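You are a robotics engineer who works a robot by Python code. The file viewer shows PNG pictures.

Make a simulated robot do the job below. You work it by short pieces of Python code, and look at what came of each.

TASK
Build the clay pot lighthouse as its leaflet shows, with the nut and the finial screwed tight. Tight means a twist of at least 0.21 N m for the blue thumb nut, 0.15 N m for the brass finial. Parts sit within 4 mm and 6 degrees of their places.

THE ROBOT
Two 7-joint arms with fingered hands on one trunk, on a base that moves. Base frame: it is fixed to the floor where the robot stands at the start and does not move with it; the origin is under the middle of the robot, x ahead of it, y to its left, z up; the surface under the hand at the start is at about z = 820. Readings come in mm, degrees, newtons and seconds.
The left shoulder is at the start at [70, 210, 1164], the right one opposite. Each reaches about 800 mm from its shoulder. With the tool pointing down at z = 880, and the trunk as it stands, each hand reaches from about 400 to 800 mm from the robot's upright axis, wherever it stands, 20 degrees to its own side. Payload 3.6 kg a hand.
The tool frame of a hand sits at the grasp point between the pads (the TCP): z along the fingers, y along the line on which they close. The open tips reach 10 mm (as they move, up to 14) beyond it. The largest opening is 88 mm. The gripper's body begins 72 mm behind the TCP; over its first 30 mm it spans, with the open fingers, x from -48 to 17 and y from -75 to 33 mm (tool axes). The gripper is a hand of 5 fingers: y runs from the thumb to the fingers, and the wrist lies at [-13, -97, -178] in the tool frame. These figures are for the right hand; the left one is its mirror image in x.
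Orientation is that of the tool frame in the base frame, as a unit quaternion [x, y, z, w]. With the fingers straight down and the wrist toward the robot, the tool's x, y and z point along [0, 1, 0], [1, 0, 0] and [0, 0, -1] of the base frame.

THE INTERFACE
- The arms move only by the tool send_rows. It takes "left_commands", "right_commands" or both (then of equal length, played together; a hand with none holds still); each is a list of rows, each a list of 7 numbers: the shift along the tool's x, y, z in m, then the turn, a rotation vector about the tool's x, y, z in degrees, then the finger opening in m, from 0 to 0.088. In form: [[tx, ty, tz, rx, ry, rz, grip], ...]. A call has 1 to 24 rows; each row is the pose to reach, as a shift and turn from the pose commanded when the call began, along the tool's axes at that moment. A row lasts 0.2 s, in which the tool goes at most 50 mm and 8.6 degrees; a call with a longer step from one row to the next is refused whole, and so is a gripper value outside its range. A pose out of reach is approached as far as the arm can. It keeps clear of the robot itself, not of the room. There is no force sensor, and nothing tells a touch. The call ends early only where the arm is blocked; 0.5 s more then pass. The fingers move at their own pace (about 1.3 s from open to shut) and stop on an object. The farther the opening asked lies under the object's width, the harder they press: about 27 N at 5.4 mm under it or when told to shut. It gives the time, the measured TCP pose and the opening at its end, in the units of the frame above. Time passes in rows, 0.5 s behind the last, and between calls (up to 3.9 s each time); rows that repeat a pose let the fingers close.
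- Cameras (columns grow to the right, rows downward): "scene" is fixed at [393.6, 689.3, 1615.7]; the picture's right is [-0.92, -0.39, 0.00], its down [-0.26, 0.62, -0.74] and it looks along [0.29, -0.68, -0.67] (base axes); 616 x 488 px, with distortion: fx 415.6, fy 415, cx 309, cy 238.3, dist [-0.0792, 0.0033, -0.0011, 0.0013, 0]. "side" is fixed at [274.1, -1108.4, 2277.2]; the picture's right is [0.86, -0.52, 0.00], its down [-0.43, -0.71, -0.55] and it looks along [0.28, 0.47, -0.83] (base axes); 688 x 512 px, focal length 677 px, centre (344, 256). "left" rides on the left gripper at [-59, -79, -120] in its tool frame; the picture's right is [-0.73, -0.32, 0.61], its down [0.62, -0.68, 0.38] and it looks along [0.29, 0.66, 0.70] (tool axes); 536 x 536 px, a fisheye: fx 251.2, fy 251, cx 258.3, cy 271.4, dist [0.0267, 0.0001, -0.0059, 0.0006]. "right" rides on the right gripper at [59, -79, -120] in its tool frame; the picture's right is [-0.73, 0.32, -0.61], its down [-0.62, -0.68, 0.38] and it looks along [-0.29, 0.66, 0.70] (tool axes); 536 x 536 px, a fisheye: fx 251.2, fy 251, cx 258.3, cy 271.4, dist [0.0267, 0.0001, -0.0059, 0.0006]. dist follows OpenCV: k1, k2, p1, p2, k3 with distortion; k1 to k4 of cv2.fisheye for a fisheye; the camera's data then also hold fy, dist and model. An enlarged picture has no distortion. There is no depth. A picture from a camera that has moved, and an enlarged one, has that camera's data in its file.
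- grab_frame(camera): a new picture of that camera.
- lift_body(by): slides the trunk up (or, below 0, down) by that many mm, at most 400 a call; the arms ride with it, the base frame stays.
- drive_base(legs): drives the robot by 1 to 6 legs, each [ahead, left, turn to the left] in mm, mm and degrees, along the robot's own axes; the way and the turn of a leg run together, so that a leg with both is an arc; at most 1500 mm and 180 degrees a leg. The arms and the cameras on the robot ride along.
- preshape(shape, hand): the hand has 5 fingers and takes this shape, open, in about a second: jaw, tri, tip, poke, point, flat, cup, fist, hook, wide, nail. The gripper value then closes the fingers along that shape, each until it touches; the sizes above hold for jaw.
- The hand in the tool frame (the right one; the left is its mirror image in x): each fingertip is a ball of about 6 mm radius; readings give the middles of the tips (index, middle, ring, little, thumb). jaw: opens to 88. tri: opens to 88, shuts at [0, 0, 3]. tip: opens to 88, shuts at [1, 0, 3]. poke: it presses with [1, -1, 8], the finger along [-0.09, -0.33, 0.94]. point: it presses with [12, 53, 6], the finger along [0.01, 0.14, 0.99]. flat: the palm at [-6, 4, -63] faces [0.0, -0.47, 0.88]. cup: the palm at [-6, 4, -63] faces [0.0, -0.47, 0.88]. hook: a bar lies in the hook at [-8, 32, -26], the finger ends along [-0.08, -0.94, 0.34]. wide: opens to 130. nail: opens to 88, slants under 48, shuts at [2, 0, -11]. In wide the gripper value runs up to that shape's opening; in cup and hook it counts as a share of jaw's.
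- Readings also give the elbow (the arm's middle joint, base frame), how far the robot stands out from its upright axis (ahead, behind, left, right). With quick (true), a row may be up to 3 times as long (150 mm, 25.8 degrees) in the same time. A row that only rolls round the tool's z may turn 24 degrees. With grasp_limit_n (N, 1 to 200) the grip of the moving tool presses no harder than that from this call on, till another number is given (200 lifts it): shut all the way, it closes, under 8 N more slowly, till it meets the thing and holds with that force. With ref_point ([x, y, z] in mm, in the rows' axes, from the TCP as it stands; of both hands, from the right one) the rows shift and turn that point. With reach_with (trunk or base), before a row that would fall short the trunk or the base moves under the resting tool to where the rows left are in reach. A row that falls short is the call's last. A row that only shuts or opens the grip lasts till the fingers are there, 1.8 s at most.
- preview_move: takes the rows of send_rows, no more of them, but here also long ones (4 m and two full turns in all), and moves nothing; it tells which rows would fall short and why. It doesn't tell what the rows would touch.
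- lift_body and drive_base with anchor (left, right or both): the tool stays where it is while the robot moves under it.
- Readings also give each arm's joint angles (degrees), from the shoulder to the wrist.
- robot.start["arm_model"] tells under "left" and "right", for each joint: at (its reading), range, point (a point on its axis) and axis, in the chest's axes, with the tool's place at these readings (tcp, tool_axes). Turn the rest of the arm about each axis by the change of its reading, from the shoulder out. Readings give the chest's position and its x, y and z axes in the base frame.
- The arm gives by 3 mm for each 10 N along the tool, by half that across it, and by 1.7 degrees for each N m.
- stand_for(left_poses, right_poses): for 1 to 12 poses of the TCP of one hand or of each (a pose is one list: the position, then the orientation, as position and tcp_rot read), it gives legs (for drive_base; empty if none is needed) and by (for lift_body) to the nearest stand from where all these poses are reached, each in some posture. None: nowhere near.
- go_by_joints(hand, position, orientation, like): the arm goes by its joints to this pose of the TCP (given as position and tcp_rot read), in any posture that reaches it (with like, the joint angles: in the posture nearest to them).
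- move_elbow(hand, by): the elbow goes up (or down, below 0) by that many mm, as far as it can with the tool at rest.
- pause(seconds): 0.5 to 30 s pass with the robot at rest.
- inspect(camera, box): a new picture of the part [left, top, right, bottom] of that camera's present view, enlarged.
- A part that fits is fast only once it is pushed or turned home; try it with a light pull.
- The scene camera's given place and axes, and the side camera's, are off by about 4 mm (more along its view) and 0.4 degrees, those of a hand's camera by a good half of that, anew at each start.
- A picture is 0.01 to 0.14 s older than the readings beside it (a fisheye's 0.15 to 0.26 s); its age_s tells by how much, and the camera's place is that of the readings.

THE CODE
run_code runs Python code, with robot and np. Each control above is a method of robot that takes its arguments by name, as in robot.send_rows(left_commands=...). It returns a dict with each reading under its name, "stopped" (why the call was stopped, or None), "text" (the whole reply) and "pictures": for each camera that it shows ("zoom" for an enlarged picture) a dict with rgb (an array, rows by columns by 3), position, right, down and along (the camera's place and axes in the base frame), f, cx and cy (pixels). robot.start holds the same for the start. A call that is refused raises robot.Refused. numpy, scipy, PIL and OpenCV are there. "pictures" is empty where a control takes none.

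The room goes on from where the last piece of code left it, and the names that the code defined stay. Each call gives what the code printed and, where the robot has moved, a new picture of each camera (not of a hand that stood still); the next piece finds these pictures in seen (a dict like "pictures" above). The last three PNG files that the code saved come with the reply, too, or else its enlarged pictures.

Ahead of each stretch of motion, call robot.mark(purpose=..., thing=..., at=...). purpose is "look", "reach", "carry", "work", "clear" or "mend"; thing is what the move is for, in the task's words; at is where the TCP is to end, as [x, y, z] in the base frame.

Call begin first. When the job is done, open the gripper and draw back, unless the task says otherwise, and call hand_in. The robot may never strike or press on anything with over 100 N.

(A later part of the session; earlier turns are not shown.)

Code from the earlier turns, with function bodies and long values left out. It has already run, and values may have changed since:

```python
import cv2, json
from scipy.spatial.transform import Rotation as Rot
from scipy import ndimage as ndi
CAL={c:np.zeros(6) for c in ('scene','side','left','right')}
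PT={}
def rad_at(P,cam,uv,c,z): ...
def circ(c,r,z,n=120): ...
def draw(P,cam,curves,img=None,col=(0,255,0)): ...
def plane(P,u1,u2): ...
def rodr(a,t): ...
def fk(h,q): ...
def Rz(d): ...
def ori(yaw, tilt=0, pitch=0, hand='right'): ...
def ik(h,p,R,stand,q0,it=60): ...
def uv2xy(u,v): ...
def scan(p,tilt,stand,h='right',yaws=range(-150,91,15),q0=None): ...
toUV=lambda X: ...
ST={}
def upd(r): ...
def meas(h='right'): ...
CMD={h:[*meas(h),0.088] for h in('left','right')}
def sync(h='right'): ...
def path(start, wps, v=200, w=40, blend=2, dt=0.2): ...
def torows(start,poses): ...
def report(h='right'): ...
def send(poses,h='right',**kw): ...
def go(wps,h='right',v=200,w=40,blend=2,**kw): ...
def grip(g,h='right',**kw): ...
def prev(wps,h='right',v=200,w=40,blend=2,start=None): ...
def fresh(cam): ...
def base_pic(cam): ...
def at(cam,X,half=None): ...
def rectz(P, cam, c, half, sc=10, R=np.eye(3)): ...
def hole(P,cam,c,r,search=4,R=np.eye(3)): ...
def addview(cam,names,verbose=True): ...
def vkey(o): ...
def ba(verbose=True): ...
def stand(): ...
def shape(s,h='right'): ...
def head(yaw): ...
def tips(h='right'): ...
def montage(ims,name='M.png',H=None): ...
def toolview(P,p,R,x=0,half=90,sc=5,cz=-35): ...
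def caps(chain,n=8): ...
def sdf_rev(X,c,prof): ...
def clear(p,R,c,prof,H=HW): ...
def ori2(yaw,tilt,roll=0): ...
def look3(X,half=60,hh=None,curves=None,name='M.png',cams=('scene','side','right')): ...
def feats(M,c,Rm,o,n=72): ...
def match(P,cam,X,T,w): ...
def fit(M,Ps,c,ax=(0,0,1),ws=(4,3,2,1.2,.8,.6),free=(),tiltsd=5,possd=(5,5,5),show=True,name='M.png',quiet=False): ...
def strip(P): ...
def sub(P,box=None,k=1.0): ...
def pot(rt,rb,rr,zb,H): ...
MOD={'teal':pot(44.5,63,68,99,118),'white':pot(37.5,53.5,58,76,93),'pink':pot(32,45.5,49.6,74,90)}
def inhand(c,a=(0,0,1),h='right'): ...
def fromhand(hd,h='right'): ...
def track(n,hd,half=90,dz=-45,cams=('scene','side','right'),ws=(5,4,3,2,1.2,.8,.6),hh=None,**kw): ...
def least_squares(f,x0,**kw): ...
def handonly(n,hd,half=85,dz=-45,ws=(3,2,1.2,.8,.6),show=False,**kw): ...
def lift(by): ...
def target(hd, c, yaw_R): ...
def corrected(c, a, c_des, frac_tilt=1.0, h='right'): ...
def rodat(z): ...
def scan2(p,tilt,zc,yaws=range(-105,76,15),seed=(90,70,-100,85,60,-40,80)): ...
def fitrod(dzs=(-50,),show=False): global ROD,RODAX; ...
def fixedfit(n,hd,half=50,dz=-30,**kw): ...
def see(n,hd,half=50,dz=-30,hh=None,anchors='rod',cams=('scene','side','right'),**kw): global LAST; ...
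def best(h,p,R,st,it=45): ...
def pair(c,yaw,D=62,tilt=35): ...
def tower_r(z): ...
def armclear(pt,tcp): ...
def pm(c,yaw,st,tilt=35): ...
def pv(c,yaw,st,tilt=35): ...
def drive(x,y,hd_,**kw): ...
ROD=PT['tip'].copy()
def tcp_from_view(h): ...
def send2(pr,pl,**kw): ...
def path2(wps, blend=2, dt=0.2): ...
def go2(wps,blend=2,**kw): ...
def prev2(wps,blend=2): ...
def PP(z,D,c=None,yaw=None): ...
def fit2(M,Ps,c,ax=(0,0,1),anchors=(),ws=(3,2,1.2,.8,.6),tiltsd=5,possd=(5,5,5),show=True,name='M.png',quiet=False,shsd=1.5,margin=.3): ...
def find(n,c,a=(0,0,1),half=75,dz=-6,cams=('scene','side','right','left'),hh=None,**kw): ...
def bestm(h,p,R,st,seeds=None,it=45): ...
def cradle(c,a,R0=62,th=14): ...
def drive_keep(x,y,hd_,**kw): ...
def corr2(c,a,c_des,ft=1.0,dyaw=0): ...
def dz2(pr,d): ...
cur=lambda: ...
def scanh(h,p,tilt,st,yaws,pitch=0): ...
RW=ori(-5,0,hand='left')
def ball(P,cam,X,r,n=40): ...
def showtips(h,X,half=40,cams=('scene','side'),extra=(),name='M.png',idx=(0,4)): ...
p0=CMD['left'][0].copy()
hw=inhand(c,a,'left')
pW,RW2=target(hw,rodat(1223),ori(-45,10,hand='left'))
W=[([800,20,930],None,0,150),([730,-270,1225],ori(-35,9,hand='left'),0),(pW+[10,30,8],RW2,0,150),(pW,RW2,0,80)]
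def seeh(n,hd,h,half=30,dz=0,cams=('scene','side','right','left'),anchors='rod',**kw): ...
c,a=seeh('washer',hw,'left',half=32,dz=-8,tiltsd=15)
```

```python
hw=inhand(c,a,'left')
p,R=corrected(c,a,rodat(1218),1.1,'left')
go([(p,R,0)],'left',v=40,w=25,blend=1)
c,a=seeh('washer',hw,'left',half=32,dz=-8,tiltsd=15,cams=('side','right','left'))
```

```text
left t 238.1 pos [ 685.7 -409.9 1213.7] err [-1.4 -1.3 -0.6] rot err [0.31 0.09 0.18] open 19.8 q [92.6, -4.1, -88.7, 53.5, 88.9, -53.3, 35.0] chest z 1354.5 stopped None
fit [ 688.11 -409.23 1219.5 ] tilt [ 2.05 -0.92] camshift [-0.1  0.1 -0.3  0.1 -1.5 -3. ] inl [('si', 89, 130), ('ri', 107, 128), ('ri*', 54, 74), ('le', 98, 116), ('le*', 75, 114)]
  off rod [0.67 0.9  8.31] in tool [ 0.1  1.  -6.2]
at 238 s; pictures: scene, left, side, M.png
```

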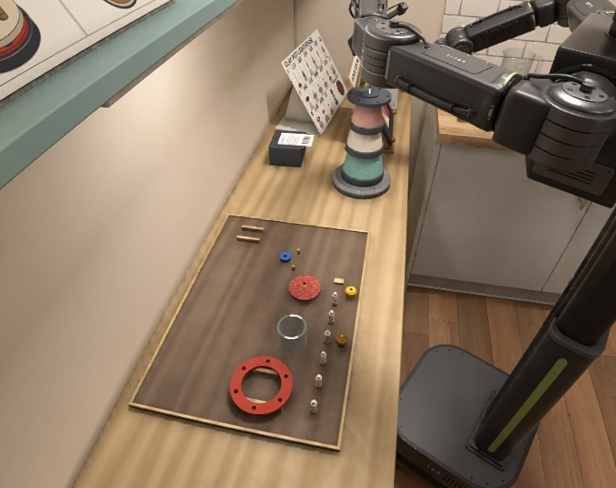

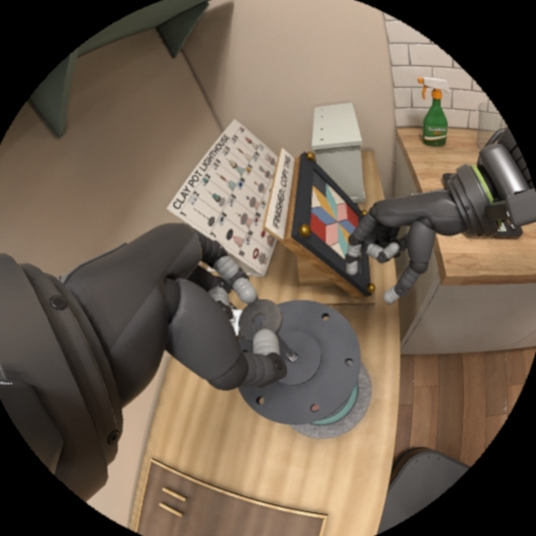

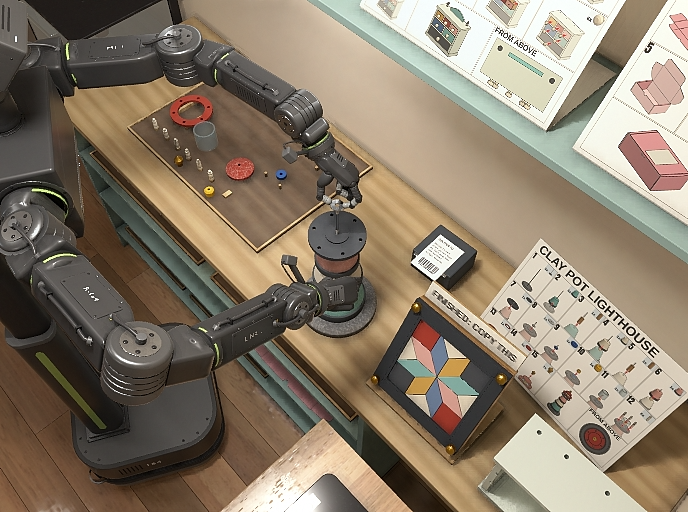

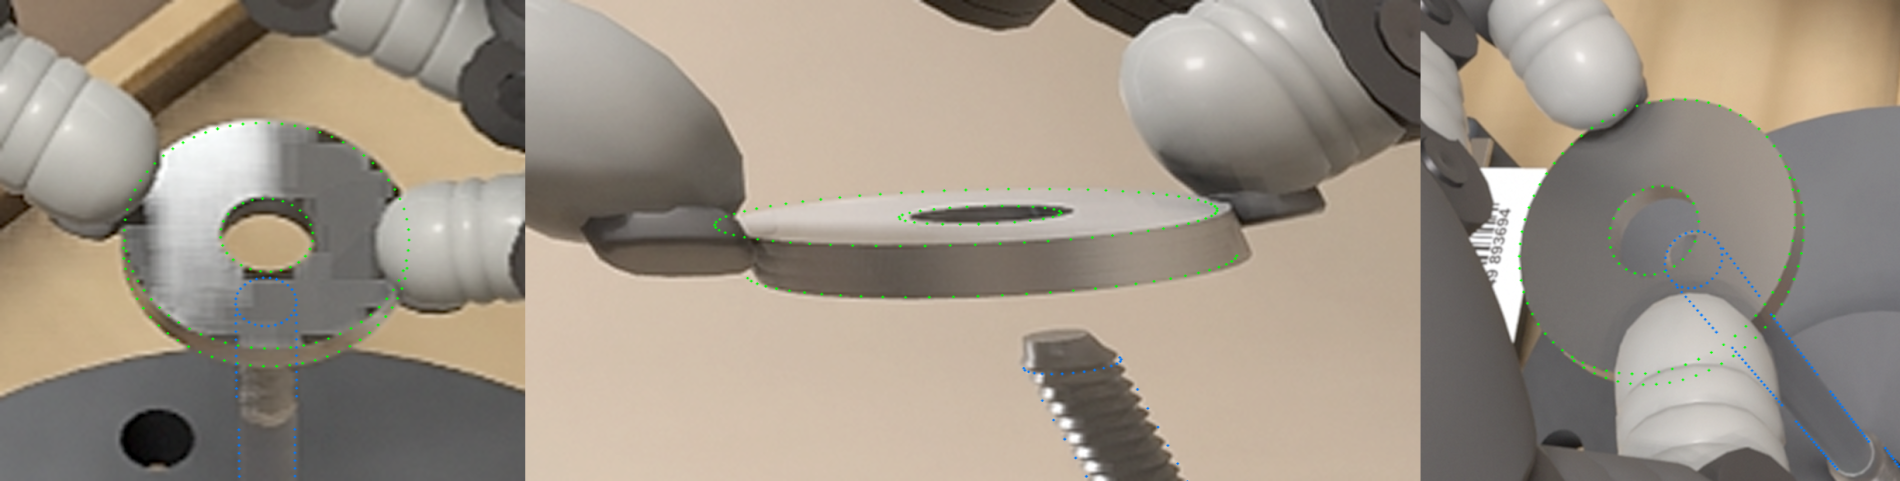

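```python
hw=inhand(c,a,'left')
p,R=corrected(c,a,rodat(1218)+[-0.3,0.15,0],0.0,'left')
ax_=R[:,1]; Rx=Rot.from_rotvec(-ax_*np.radians(5)).as_matrix(); print(np.degrees(np.arccos(-(Rx@R)[2,2])),np.degrees(np.arccos(-R[2,2])))
cc=rodat(1218); p2=cc+Rx@(p-cc)
robot.mark(purpose='carry',thing='washer',at=[float(x) for x in p2+[0,0,-82]])
go([(p,R,0,10),(p+[0,0,-12],R,0,20),(p2+[0,0,-40],Rx@R,0,60),(p2+[0,0,-70],Rx@R,0,60),(p2+[0,0,-82],Rx@R,0,25)],'left',blend=1)
c,a=seeh('washer',hw,'left',half=32,dz=0,tiltsd=15,cams=('side','right','left'))
```

```text
24.27818556321585 19.29874700055426
left t 241.1 pos [ 685.5 -412.3 1128.6] err [-0.3 -2.6 -2.2] rot err [ 0.28 -0.14 -0.15] open 19.9 q [82.0, -3.4, -88.6, 52.0, 86.2, -45.2, 32.0] chest z 1354.5 stopped None
fit [ 687.45 -409.3  1135.13] tilt [-0.75  0.27] camshift [ 2.7  1.6 -2.7  0.5 -0.2 -2.5] inl [('si', 62, 127), ('ri', 68, 124), ('ri*', 58, 66), ('le', 63, 107), ('le*', 85, 113)]
  off rod [ 1.000e-02  8.300e-01 -7.605e+01] in tool [ 0.6 -1.  -7.4]
at 241 s; pictures: scene, left, side, M.png
```

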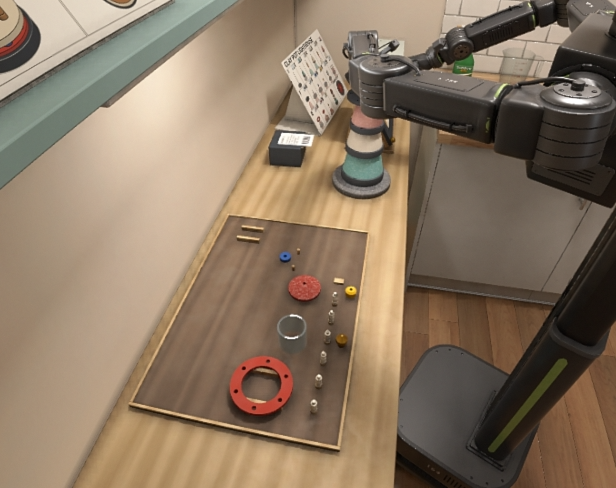

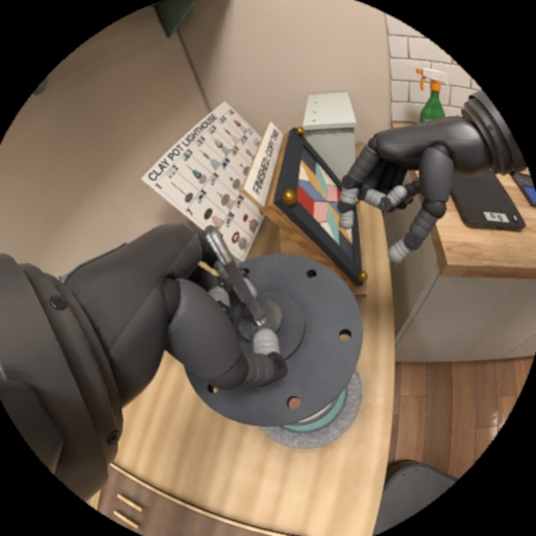

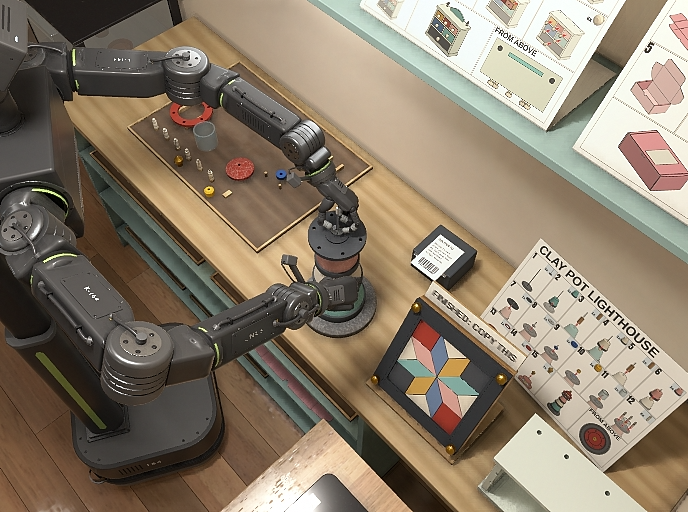

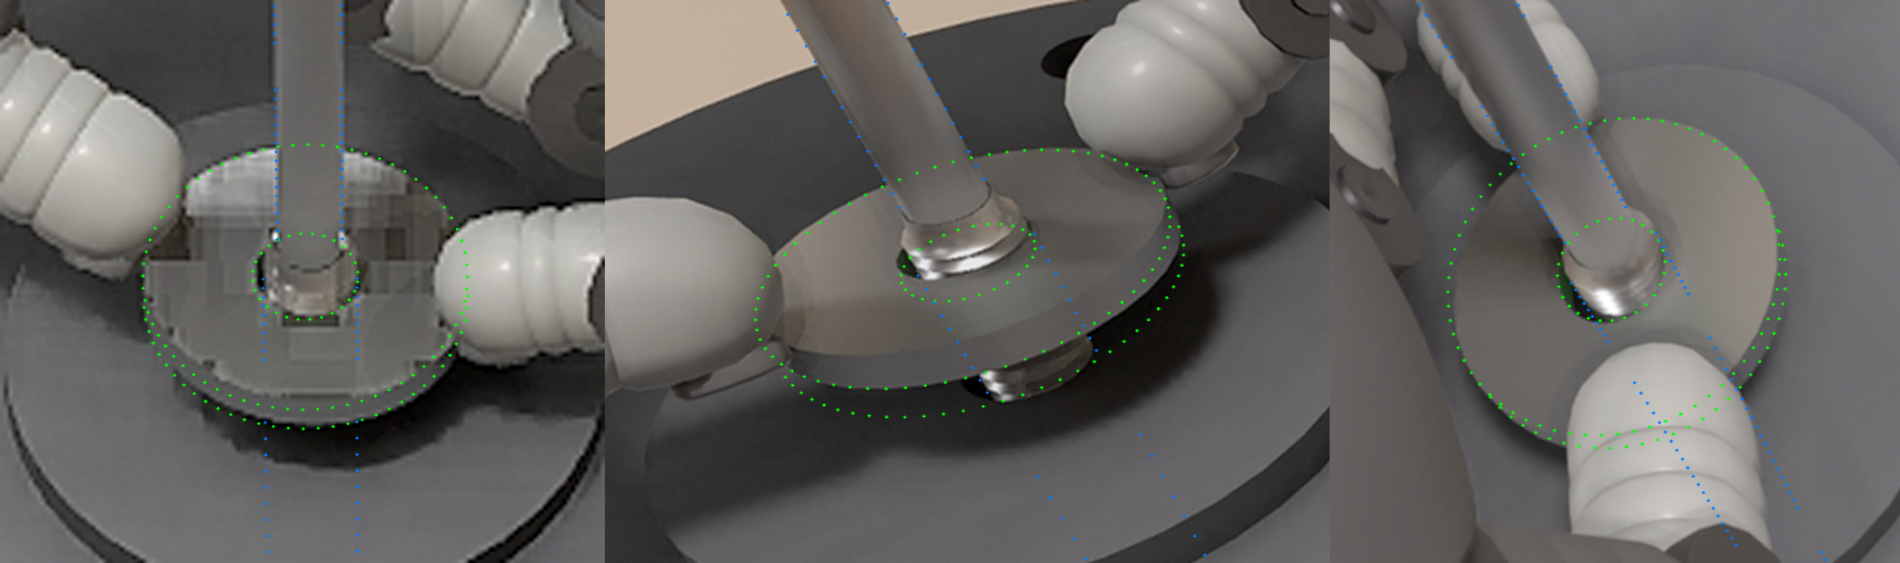

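```python
P=at('side',PT['nut'],60); S=at('scene',PT['nut'],60)
im=rectz(P,'side',[758,13,843.9],55,8)[::-1]; im2=rectz(S,'scene',[758,13,843.9],55,8)[::-1]
montage([im,im2],H=880)
def polyphase(P,cam,c,r=14.5,n=12):
    im=rectz(P,cam,c,r+4,20).astype(np.float32); im=cv2.GaussianBlur(im,(0,0),2); N=im.shape[0]
    a=np.radians(np.arange(0,360,2.)); rs=np.arange((r-1.5)*20,(r+1.5)*20,.5)
    pr=np.stack([ndi.map_coordinates(im[...,i],[N/2+np.outer(np.sin(a),rs),N/2+np.outer(np.cos(a),rs)],order=1) for i in range(3)],-1)
    d=np.linalg.norm(np.gradient(ndi.gaussian_filter1d(pr,3,axis=1),axis=1),axis=-1); rr=rs[d.argmax(1)]/20
    rr=np.clip(rr-ndi.median_filter(rr,31,mode='wrap'),-.4,.4); z=(rr*np.exp(1j*n*a)).mean()
    return np.degrees(np.angle(z))/n,abs(z)
print(polyphase(P,'side',PT['nut']),polyphase(S,'scene',PT['nut']))
```

```text
(np.float64(-7.00729653193248), np.float64(0.10334638648156183)) (np.float64(-7.836013905277028), np.float64(0.08795840669075607))
at 241 s; pictures: M.png
```

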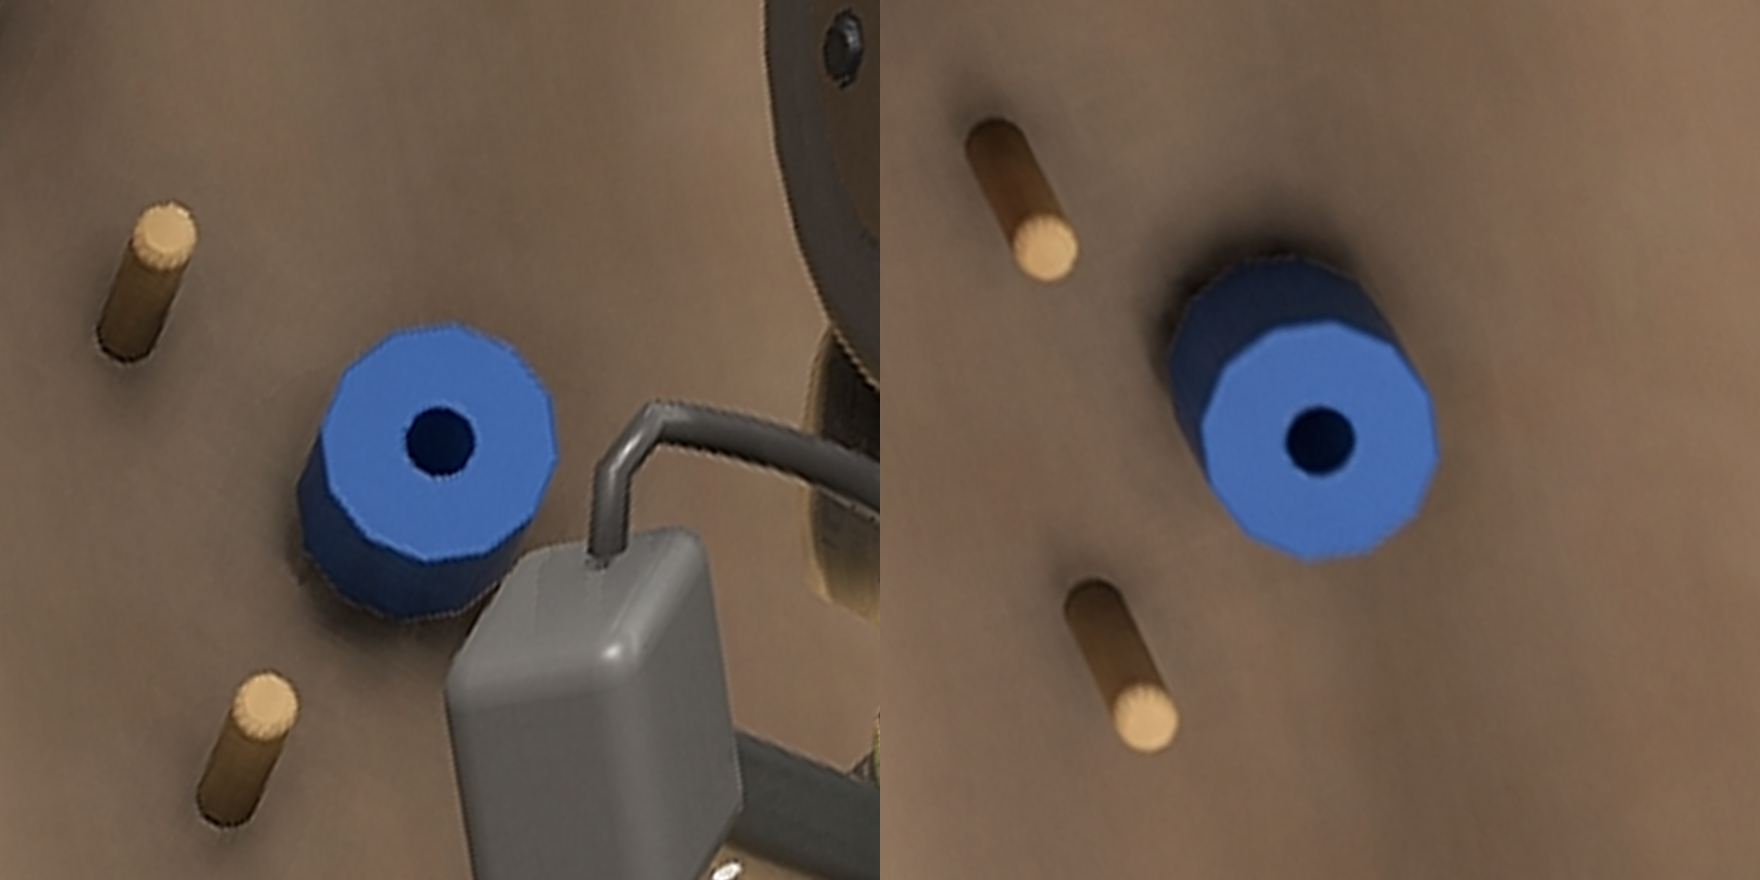

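```python
robot.mark(purpose='clear',thing='washer',at=[720,-375,1160])
p0=CMD['left'][0].copy(); R0=CMD['left'][1]
go([(p0+[0,0,-2],R0,38,4)],'left',blend=1,grasp_limit_n=200)
robot.mark(purpose='reach',thing='blue thumb nut',at=[757,20,880])
RN=ori(7.5,28,hand='left')
W=[(p0+[14,14,8],R0,40,60),(p0+[45,70,20],ori(-38,26,hand='left'),42,200),([757,-60,975],ori(0,28,hand='left'),44),([757,24,878],RN,44)]
prev(W,'left',v=240); go(W,'left',v=240)
shape('tip','left')
c,a=find('washer',rodat(1128),(0,0,1),half=32,dz=0,cams=('scene','side','right'),anchors=[(MOD['rod'],ROD)],name='M1.png')
cn,an=find('nut',PT['nut'],half=25,dz=-5,cams=('scene','side','left'),tiltsd=.03,name='M2.png')
```

```text
left t 243.1 pos [ 685.7 -412.7 1126.9] err [-0.1 -3.  -1.9] rot err [ 0.28 -0.14 -0.15] open 38.1 q [81.8, -3.5, -88.6, 51.8, 86.1, -45.1, 32.0] chest z 1354.5 stopped None
16 rows; every row is in reach
left fingertips at the last pose, as now bent (base frame): [[782.0, 30.0, 888.0], [752.0, 48.0, 911.0], [747.0, 63.0, 911.0], [745.0, 74.0, 911.0], [731.0, 25.0, 890.0]]
left t 247.7 pos [757.9  23.4 878.8] err [ 0.9 -0.6  0.8] rot err [ 0.04  0.08 -0.17] open 43.9 q [43.7, 50.3, -83.1, 80.5, 11.6, -24.0, 110.0] chest z 1355.4 stopped None
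tip 77.0 [[0.7, 49.0, 1.8], [7.2, -2.9, -41.2], [21.5, -6.0, -46.3], [31.6, -5.9, -53.0], [0.1, -49.2, 1.7]]
fit [ 686.89 -409.67 1128.53] tilt [-0.4   0.13] camshift [ 1.8  2.  -2.2  0.   0.   0. ] inl [('sc', 106, 130), ('si', 55, 130), ('ri', 114, 128), ('ri*', 53, 61)]
fit [758.07  12.93 843.58] tilt [-0. -0.] camshift [ 0.   0.  -0.   1.5  0.5 -1.4] inl [('sc', 98, 144), ('si', 133, 148), ('le', 132, 144)]
at 251 s; pictures: scene, left, side, M1.png, M2.png
```

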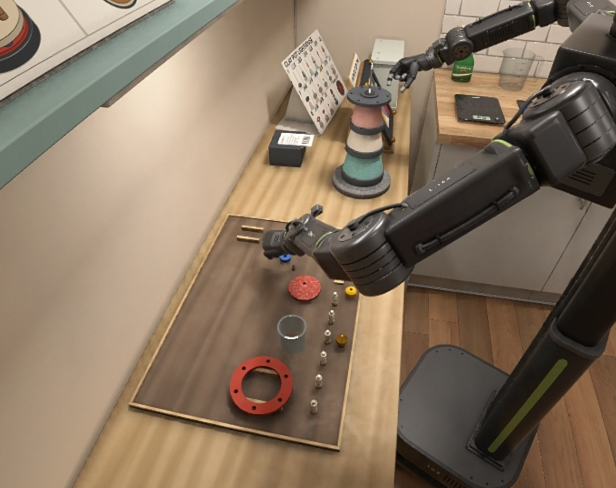

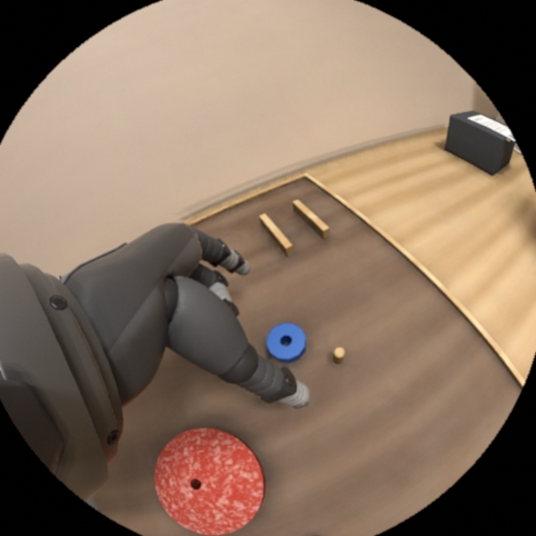

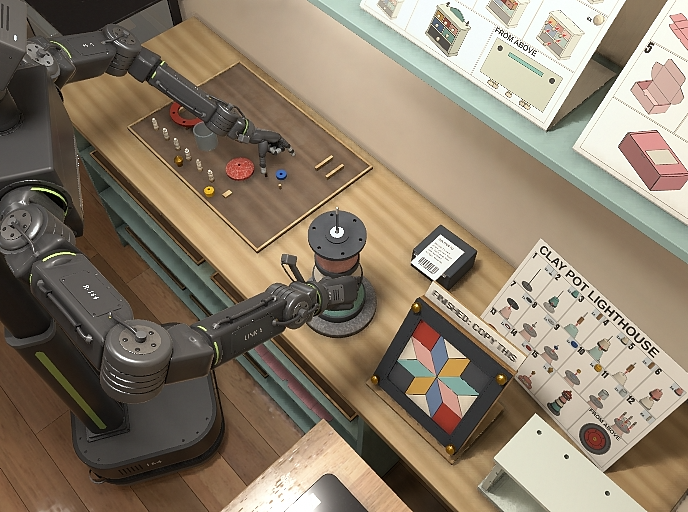

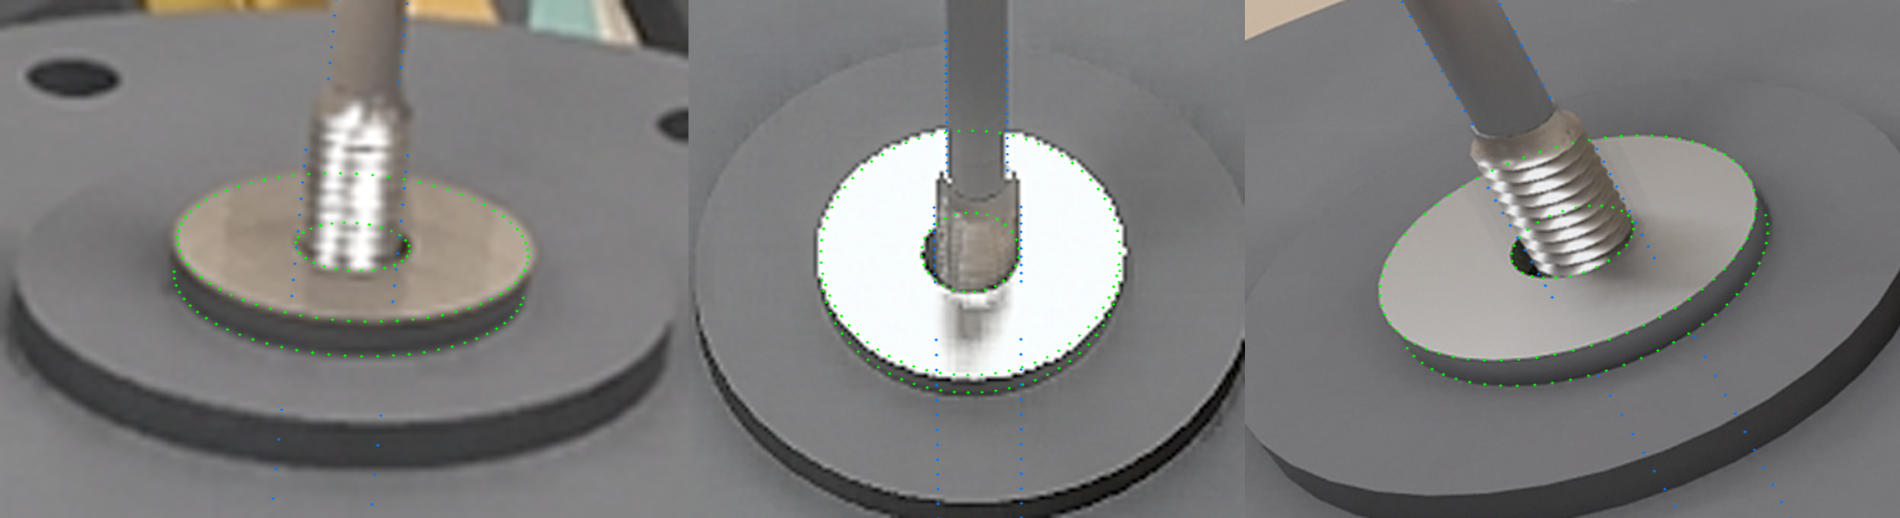

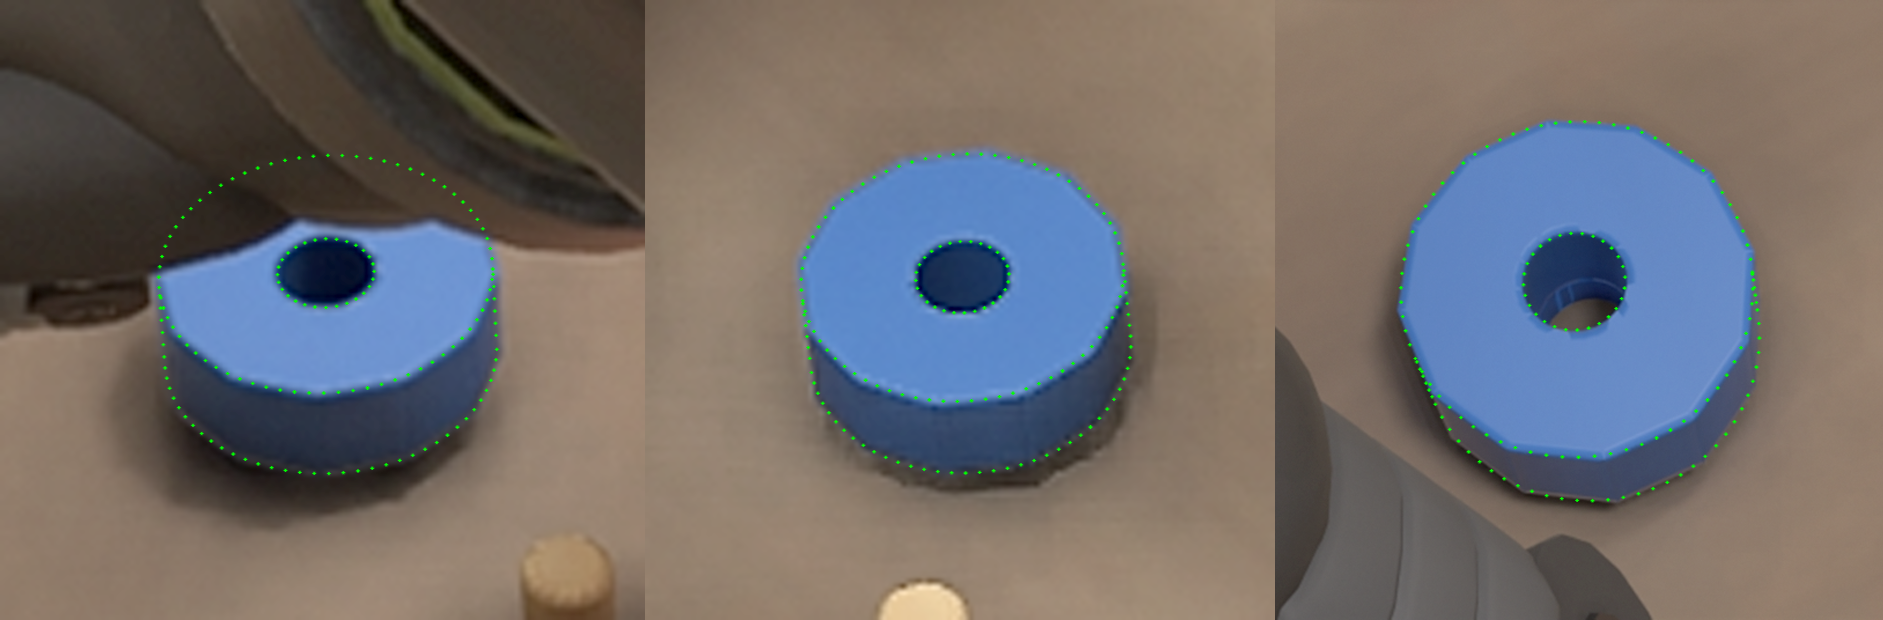

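```python
CAL['left'][2]+=2.0
PT['nut']=cn; print(ST['left_elbow'])
robot.mark(purpose='reach',thing='blue thumb nut',at=[758,14,842])
TIPO=np.array([0,0,3.])
pN=np.array([cn[0],cn[1],839.3])-RN@TIPO-[0.4,-0.3,0.8]
go([(pN+[0,4,20],RN,44,22),(pN,RN,44,40)],'left')
print(ST['left_fingertips'],tips('left')[[0,4]],ST['left_elbow'])
showtips('left',PT['nut']+[0,0,0],40,('scene','side','left'))
```

```text
[477.2, 276.1, 1197.2]
left t 253.6 pos [758.7  14.5 841.2] err [ 1.2 -0.1  0.1] rot err [ 0.2   0.09 -0.16] open 43.6 q [39.5, 44.2, -80.0, 71.4, 7.1, -20.4, 110.9] chest z 1355.4 stopped None
[[0.2, 27.8, 2.5], [8.0, -4.0, -40.0], [21.5, -6.0, -46.3], [30.1, -6.4, -51.5], [-0.3, -29.6, 2.4]] [[786.39627411  17.06848109 838.8656253 ]
 [729.51695185   9.34731886 839.24818606]] [475.1, 250.6, 1174.7]
at 254 s; pictures: scene, left, side, M.png
```

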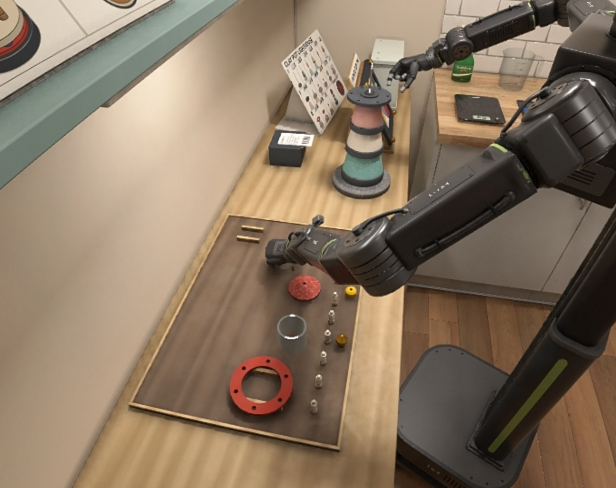

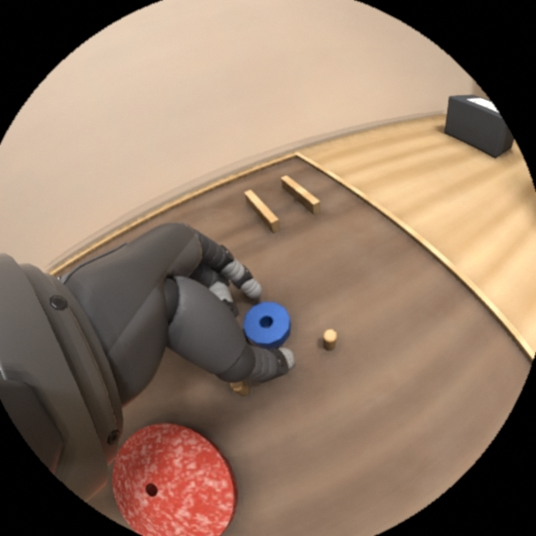

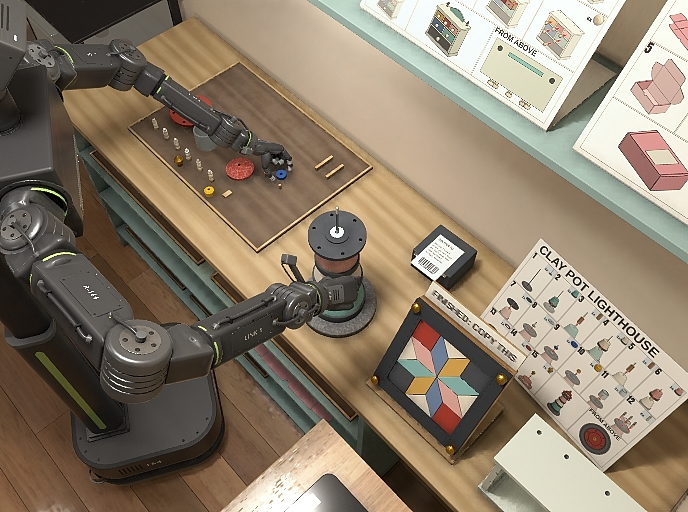

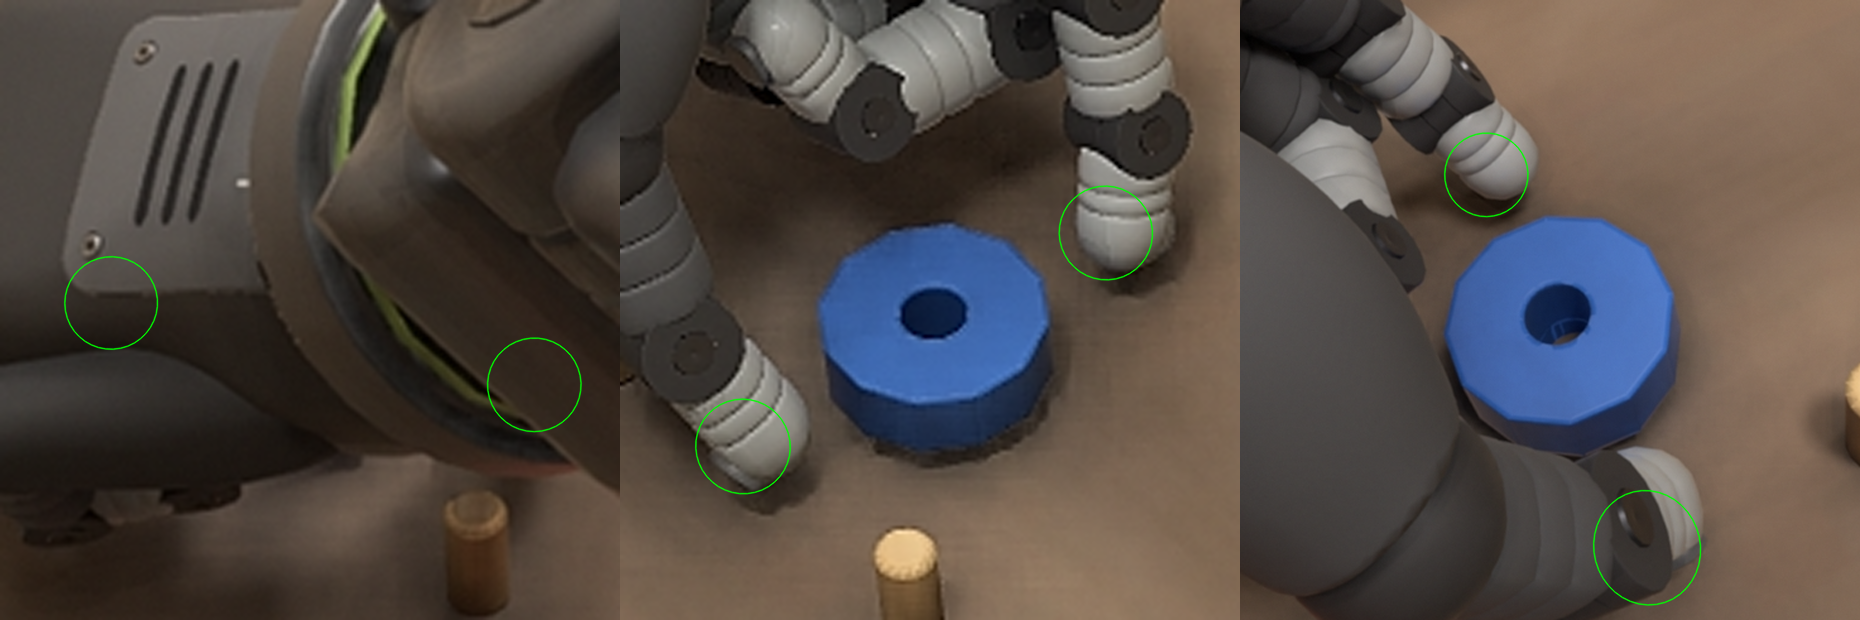

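```python
grip(0,'left',grasp_limit_n=14)
robot.mark(purpose='carry',thing='blue thumb nut',at=[758,14,872])
p0=CMD['left'][0].copy()
send([(p0+[0,0,z],RN,0.) for z in (0,2,8,18,30)],'left')
print(ST['left_fingertips'])
c,a=find('nut',PT['nut']+[0,0,30],half=30,dz=-5,cams=('side','left'),tiltsd=10); hn=inhand(c,a,'left'); print(hn)
```

```text
left t 255.4 pos [758.8  14.7 841.2] err [1.3 0.1 0.1] rot err [ 0.28  0.01 -0.14] open 23.8 q [39.5, 44.2, -80.0, 71.4, 7.1, -20.5, 111.0] chest z 1355.4 stopped None
left t 257.2 pos [758.3  12.7 872.5] err [ 0.8 -1.9  1.4] rot err [ 0.28  0.01 -0.14] open 24.7 q [43.4, 48.4, -83.3, 78.8, 10.1, -24.2, 111.3] chest z 1355.4 stopped None
[[0.5, 16.9, 2.8], [6.7, -2.5, -50.2], [20.9, -4.0, -54.1], [30.4, -4.8, -59.6], [-0.4, -18.2, 2.1]]
fit [758.25  13.51 873.35] tilt [ 0.27 -1.24] camshift [-0.  -0.  -0.  -0.8 -0.1  0. ] inl [('si', 117, 148), ('le', 98, 118)]
(array([ 0.31925975,  0.05131235, -1.13274404]), array([-0.48462565,  0.00229962, -0.87471864]))
at 257 s; pictures: scene, left, side, M.png
```

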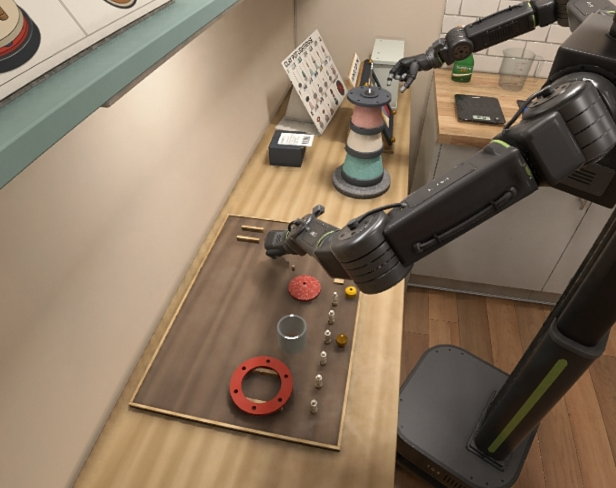

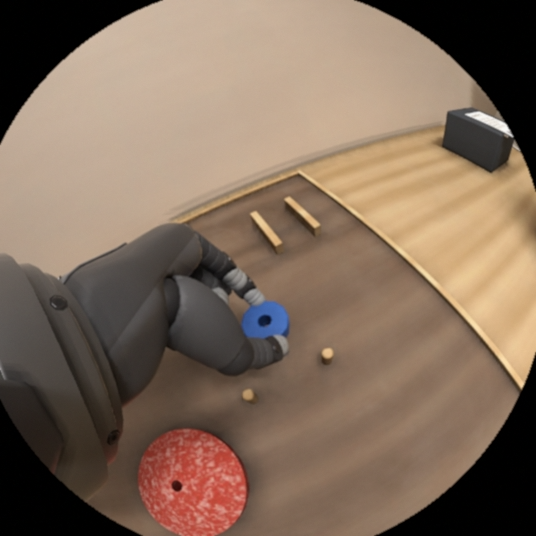

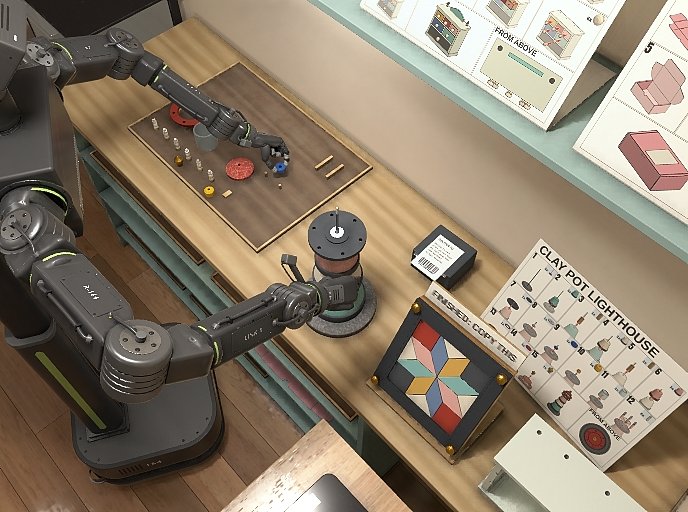

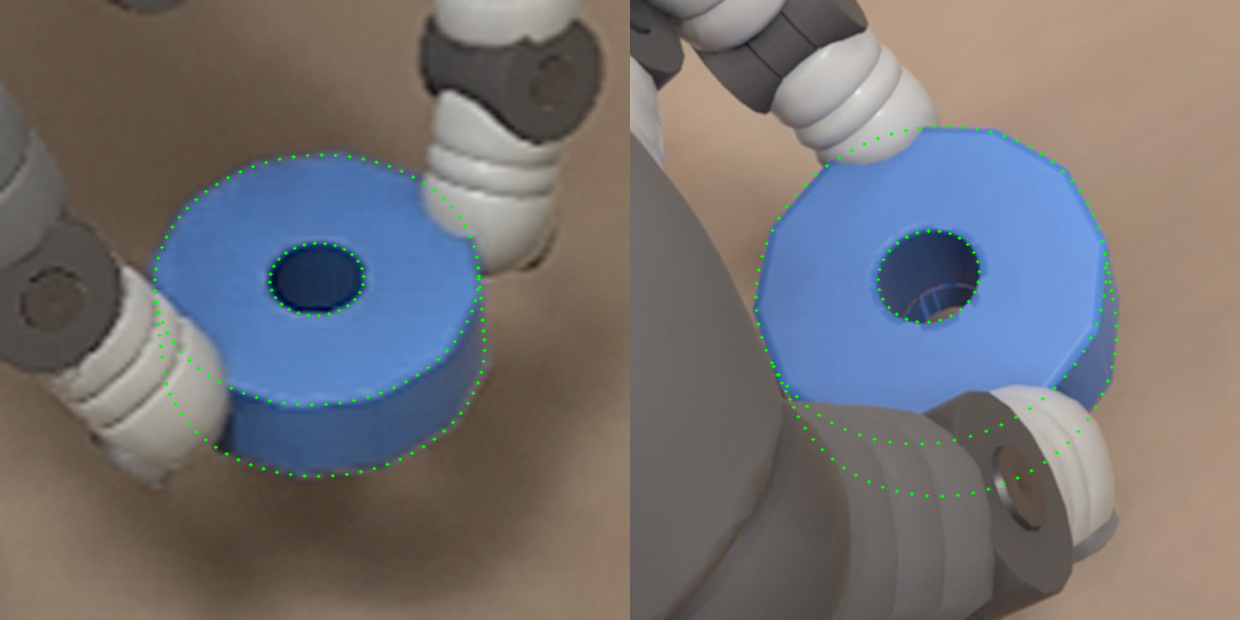

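```python
pW,RW2=target(hn,rodat(1232)+[0.5,2.3,2],ori(10,28,hand='left'))
robot.mark(purpose='carry',thing='blue thumb nut',at=[float(x) for x in pW])
W=[([750,-10,950],None,0,180),([705,-290,1232],RW2,0),(pW+[3,30,6],RW2,0,150),(pW,RW2,0,80)]
prev(W,'left',v=220); go(W,'left',v=220,blend=3)
c,a=seeh('nut',hn,'left',half=32,dz=-14,tiltsd=15)
```

```text
19 rows; every row is in reach
left fingertips at the last pose, as now bent (base frame): [[705.0, -409.0, 1229.0], [681.0, -382.0, 1272.0], [676.0, -368.0, 1270.0], [673.0, -357.0, 1269.0], [670.0, -415.0, 1230.0]]
left t 262.4 pos [ 688.6 -410.4 1232.1] err [ 0.6 -1.7 -1.1] rot err [ 0.37  0.07 -0.  ] open 23.6 q [97.4, -7.0, -95.2, 69.0, 54.9, -72.2, 118.7] chest z 1359.3 stopped None
fit [ 688.37 -411.12 1233.08] tilt [-0.33 -0.74] camshift [-0.1 -0.   0.4  1.3 -0.2 -0.2] inl [('sc', 7, 25), ('si', 118, 147), ('ri', 90, 134), ('ri*', 24, 43), ('le', 88, 121), ('le*', 67, 105)]
  off rod [ 0.94 -0.99 21.89] in tool [-1.1 -0.3 -0.5]
at 262 s; pictures: scene, left, side, M.png
```

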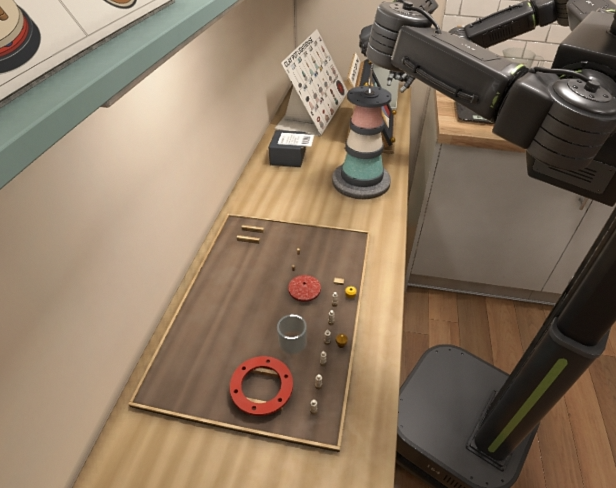

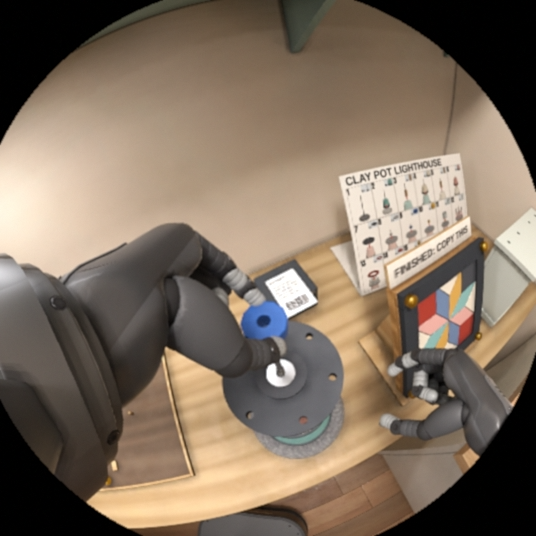

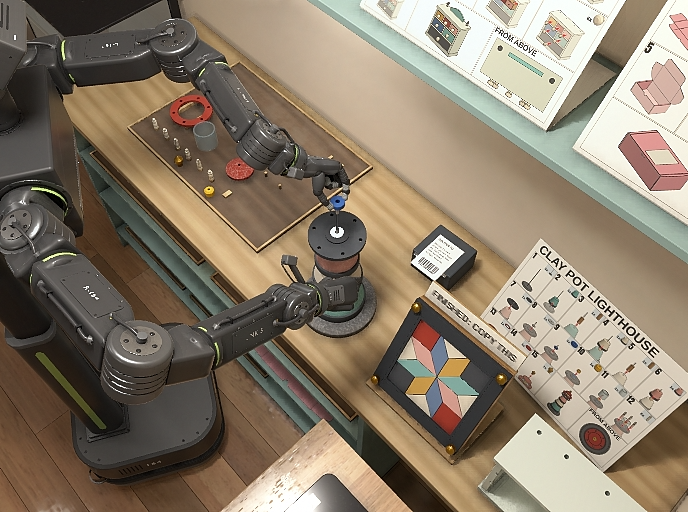

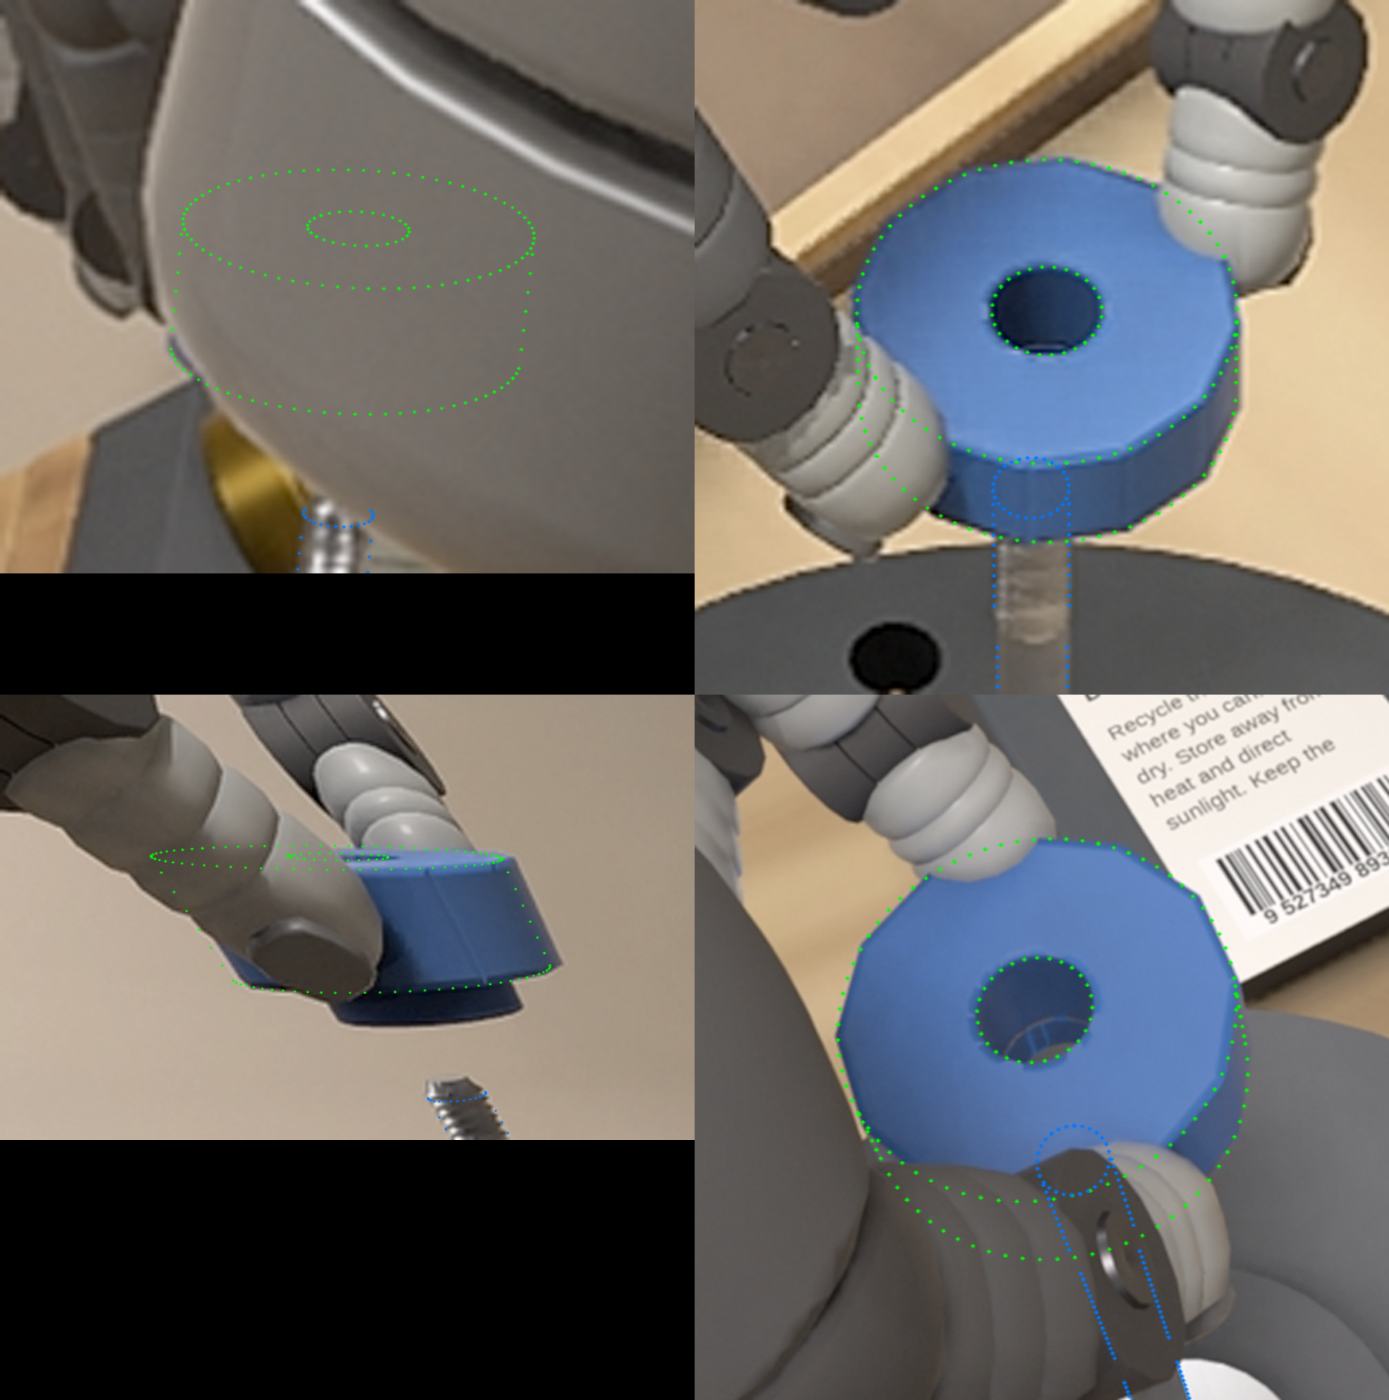

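```python
MOD['nut']=dict(prof=np.array([[4.2,-6.],[4.2,0],[14.5,0],[14.5,-10],[8,-10],[8,-14],[4.2,-14]]),edges=[1,2,3,5],sides=[2,4])
hn=inhand(c,a,'left')
p,R=corrected(c,a,rodat(1229)+[-0.3,0.2,0],0.8,'left')
robot.mark(purpose='carry',thing='blue thumb nut',at=[float(x) for x in p+[0,0,-71]])
go([(p,R,0,12),(p+[0,0,-14],R,0,22),(p+[0,0,-71],R,0,60)],'left',blend=1)
c,a=seeh('nut',hn,'left',half=32,dz=-10,tiltsd=15,cams=('side','right','left'))
```

```text
left t 264.9 pos [ 686.5 -409.3 1157.1] err [-0.3 -1.8 -1. ] rot err [ 0.55 -0.29  0.09] open 23.6 q [88.2, -6.9, -97.6, 69.3, 45.3, -69.4, 122.9] chest z 1358.8 stopped None
fit [ 686.92 -409.56 1157.45] tilt [-0.06  0.3 ] camshift [ 3.5  2.3 -4.7 -0.5 -0.7 -1.1] inl [('si', 109, 146), ('ri', 95, 129), ('ri*', 60, 73), ('le', 97, 117), ('le*', 80, 109)]
  off rod [ -0.51   0.57 -53.73] in tool [-0.5  0.4 -0.1]
at 265 s; pictures: scene, left, side, M.png
```

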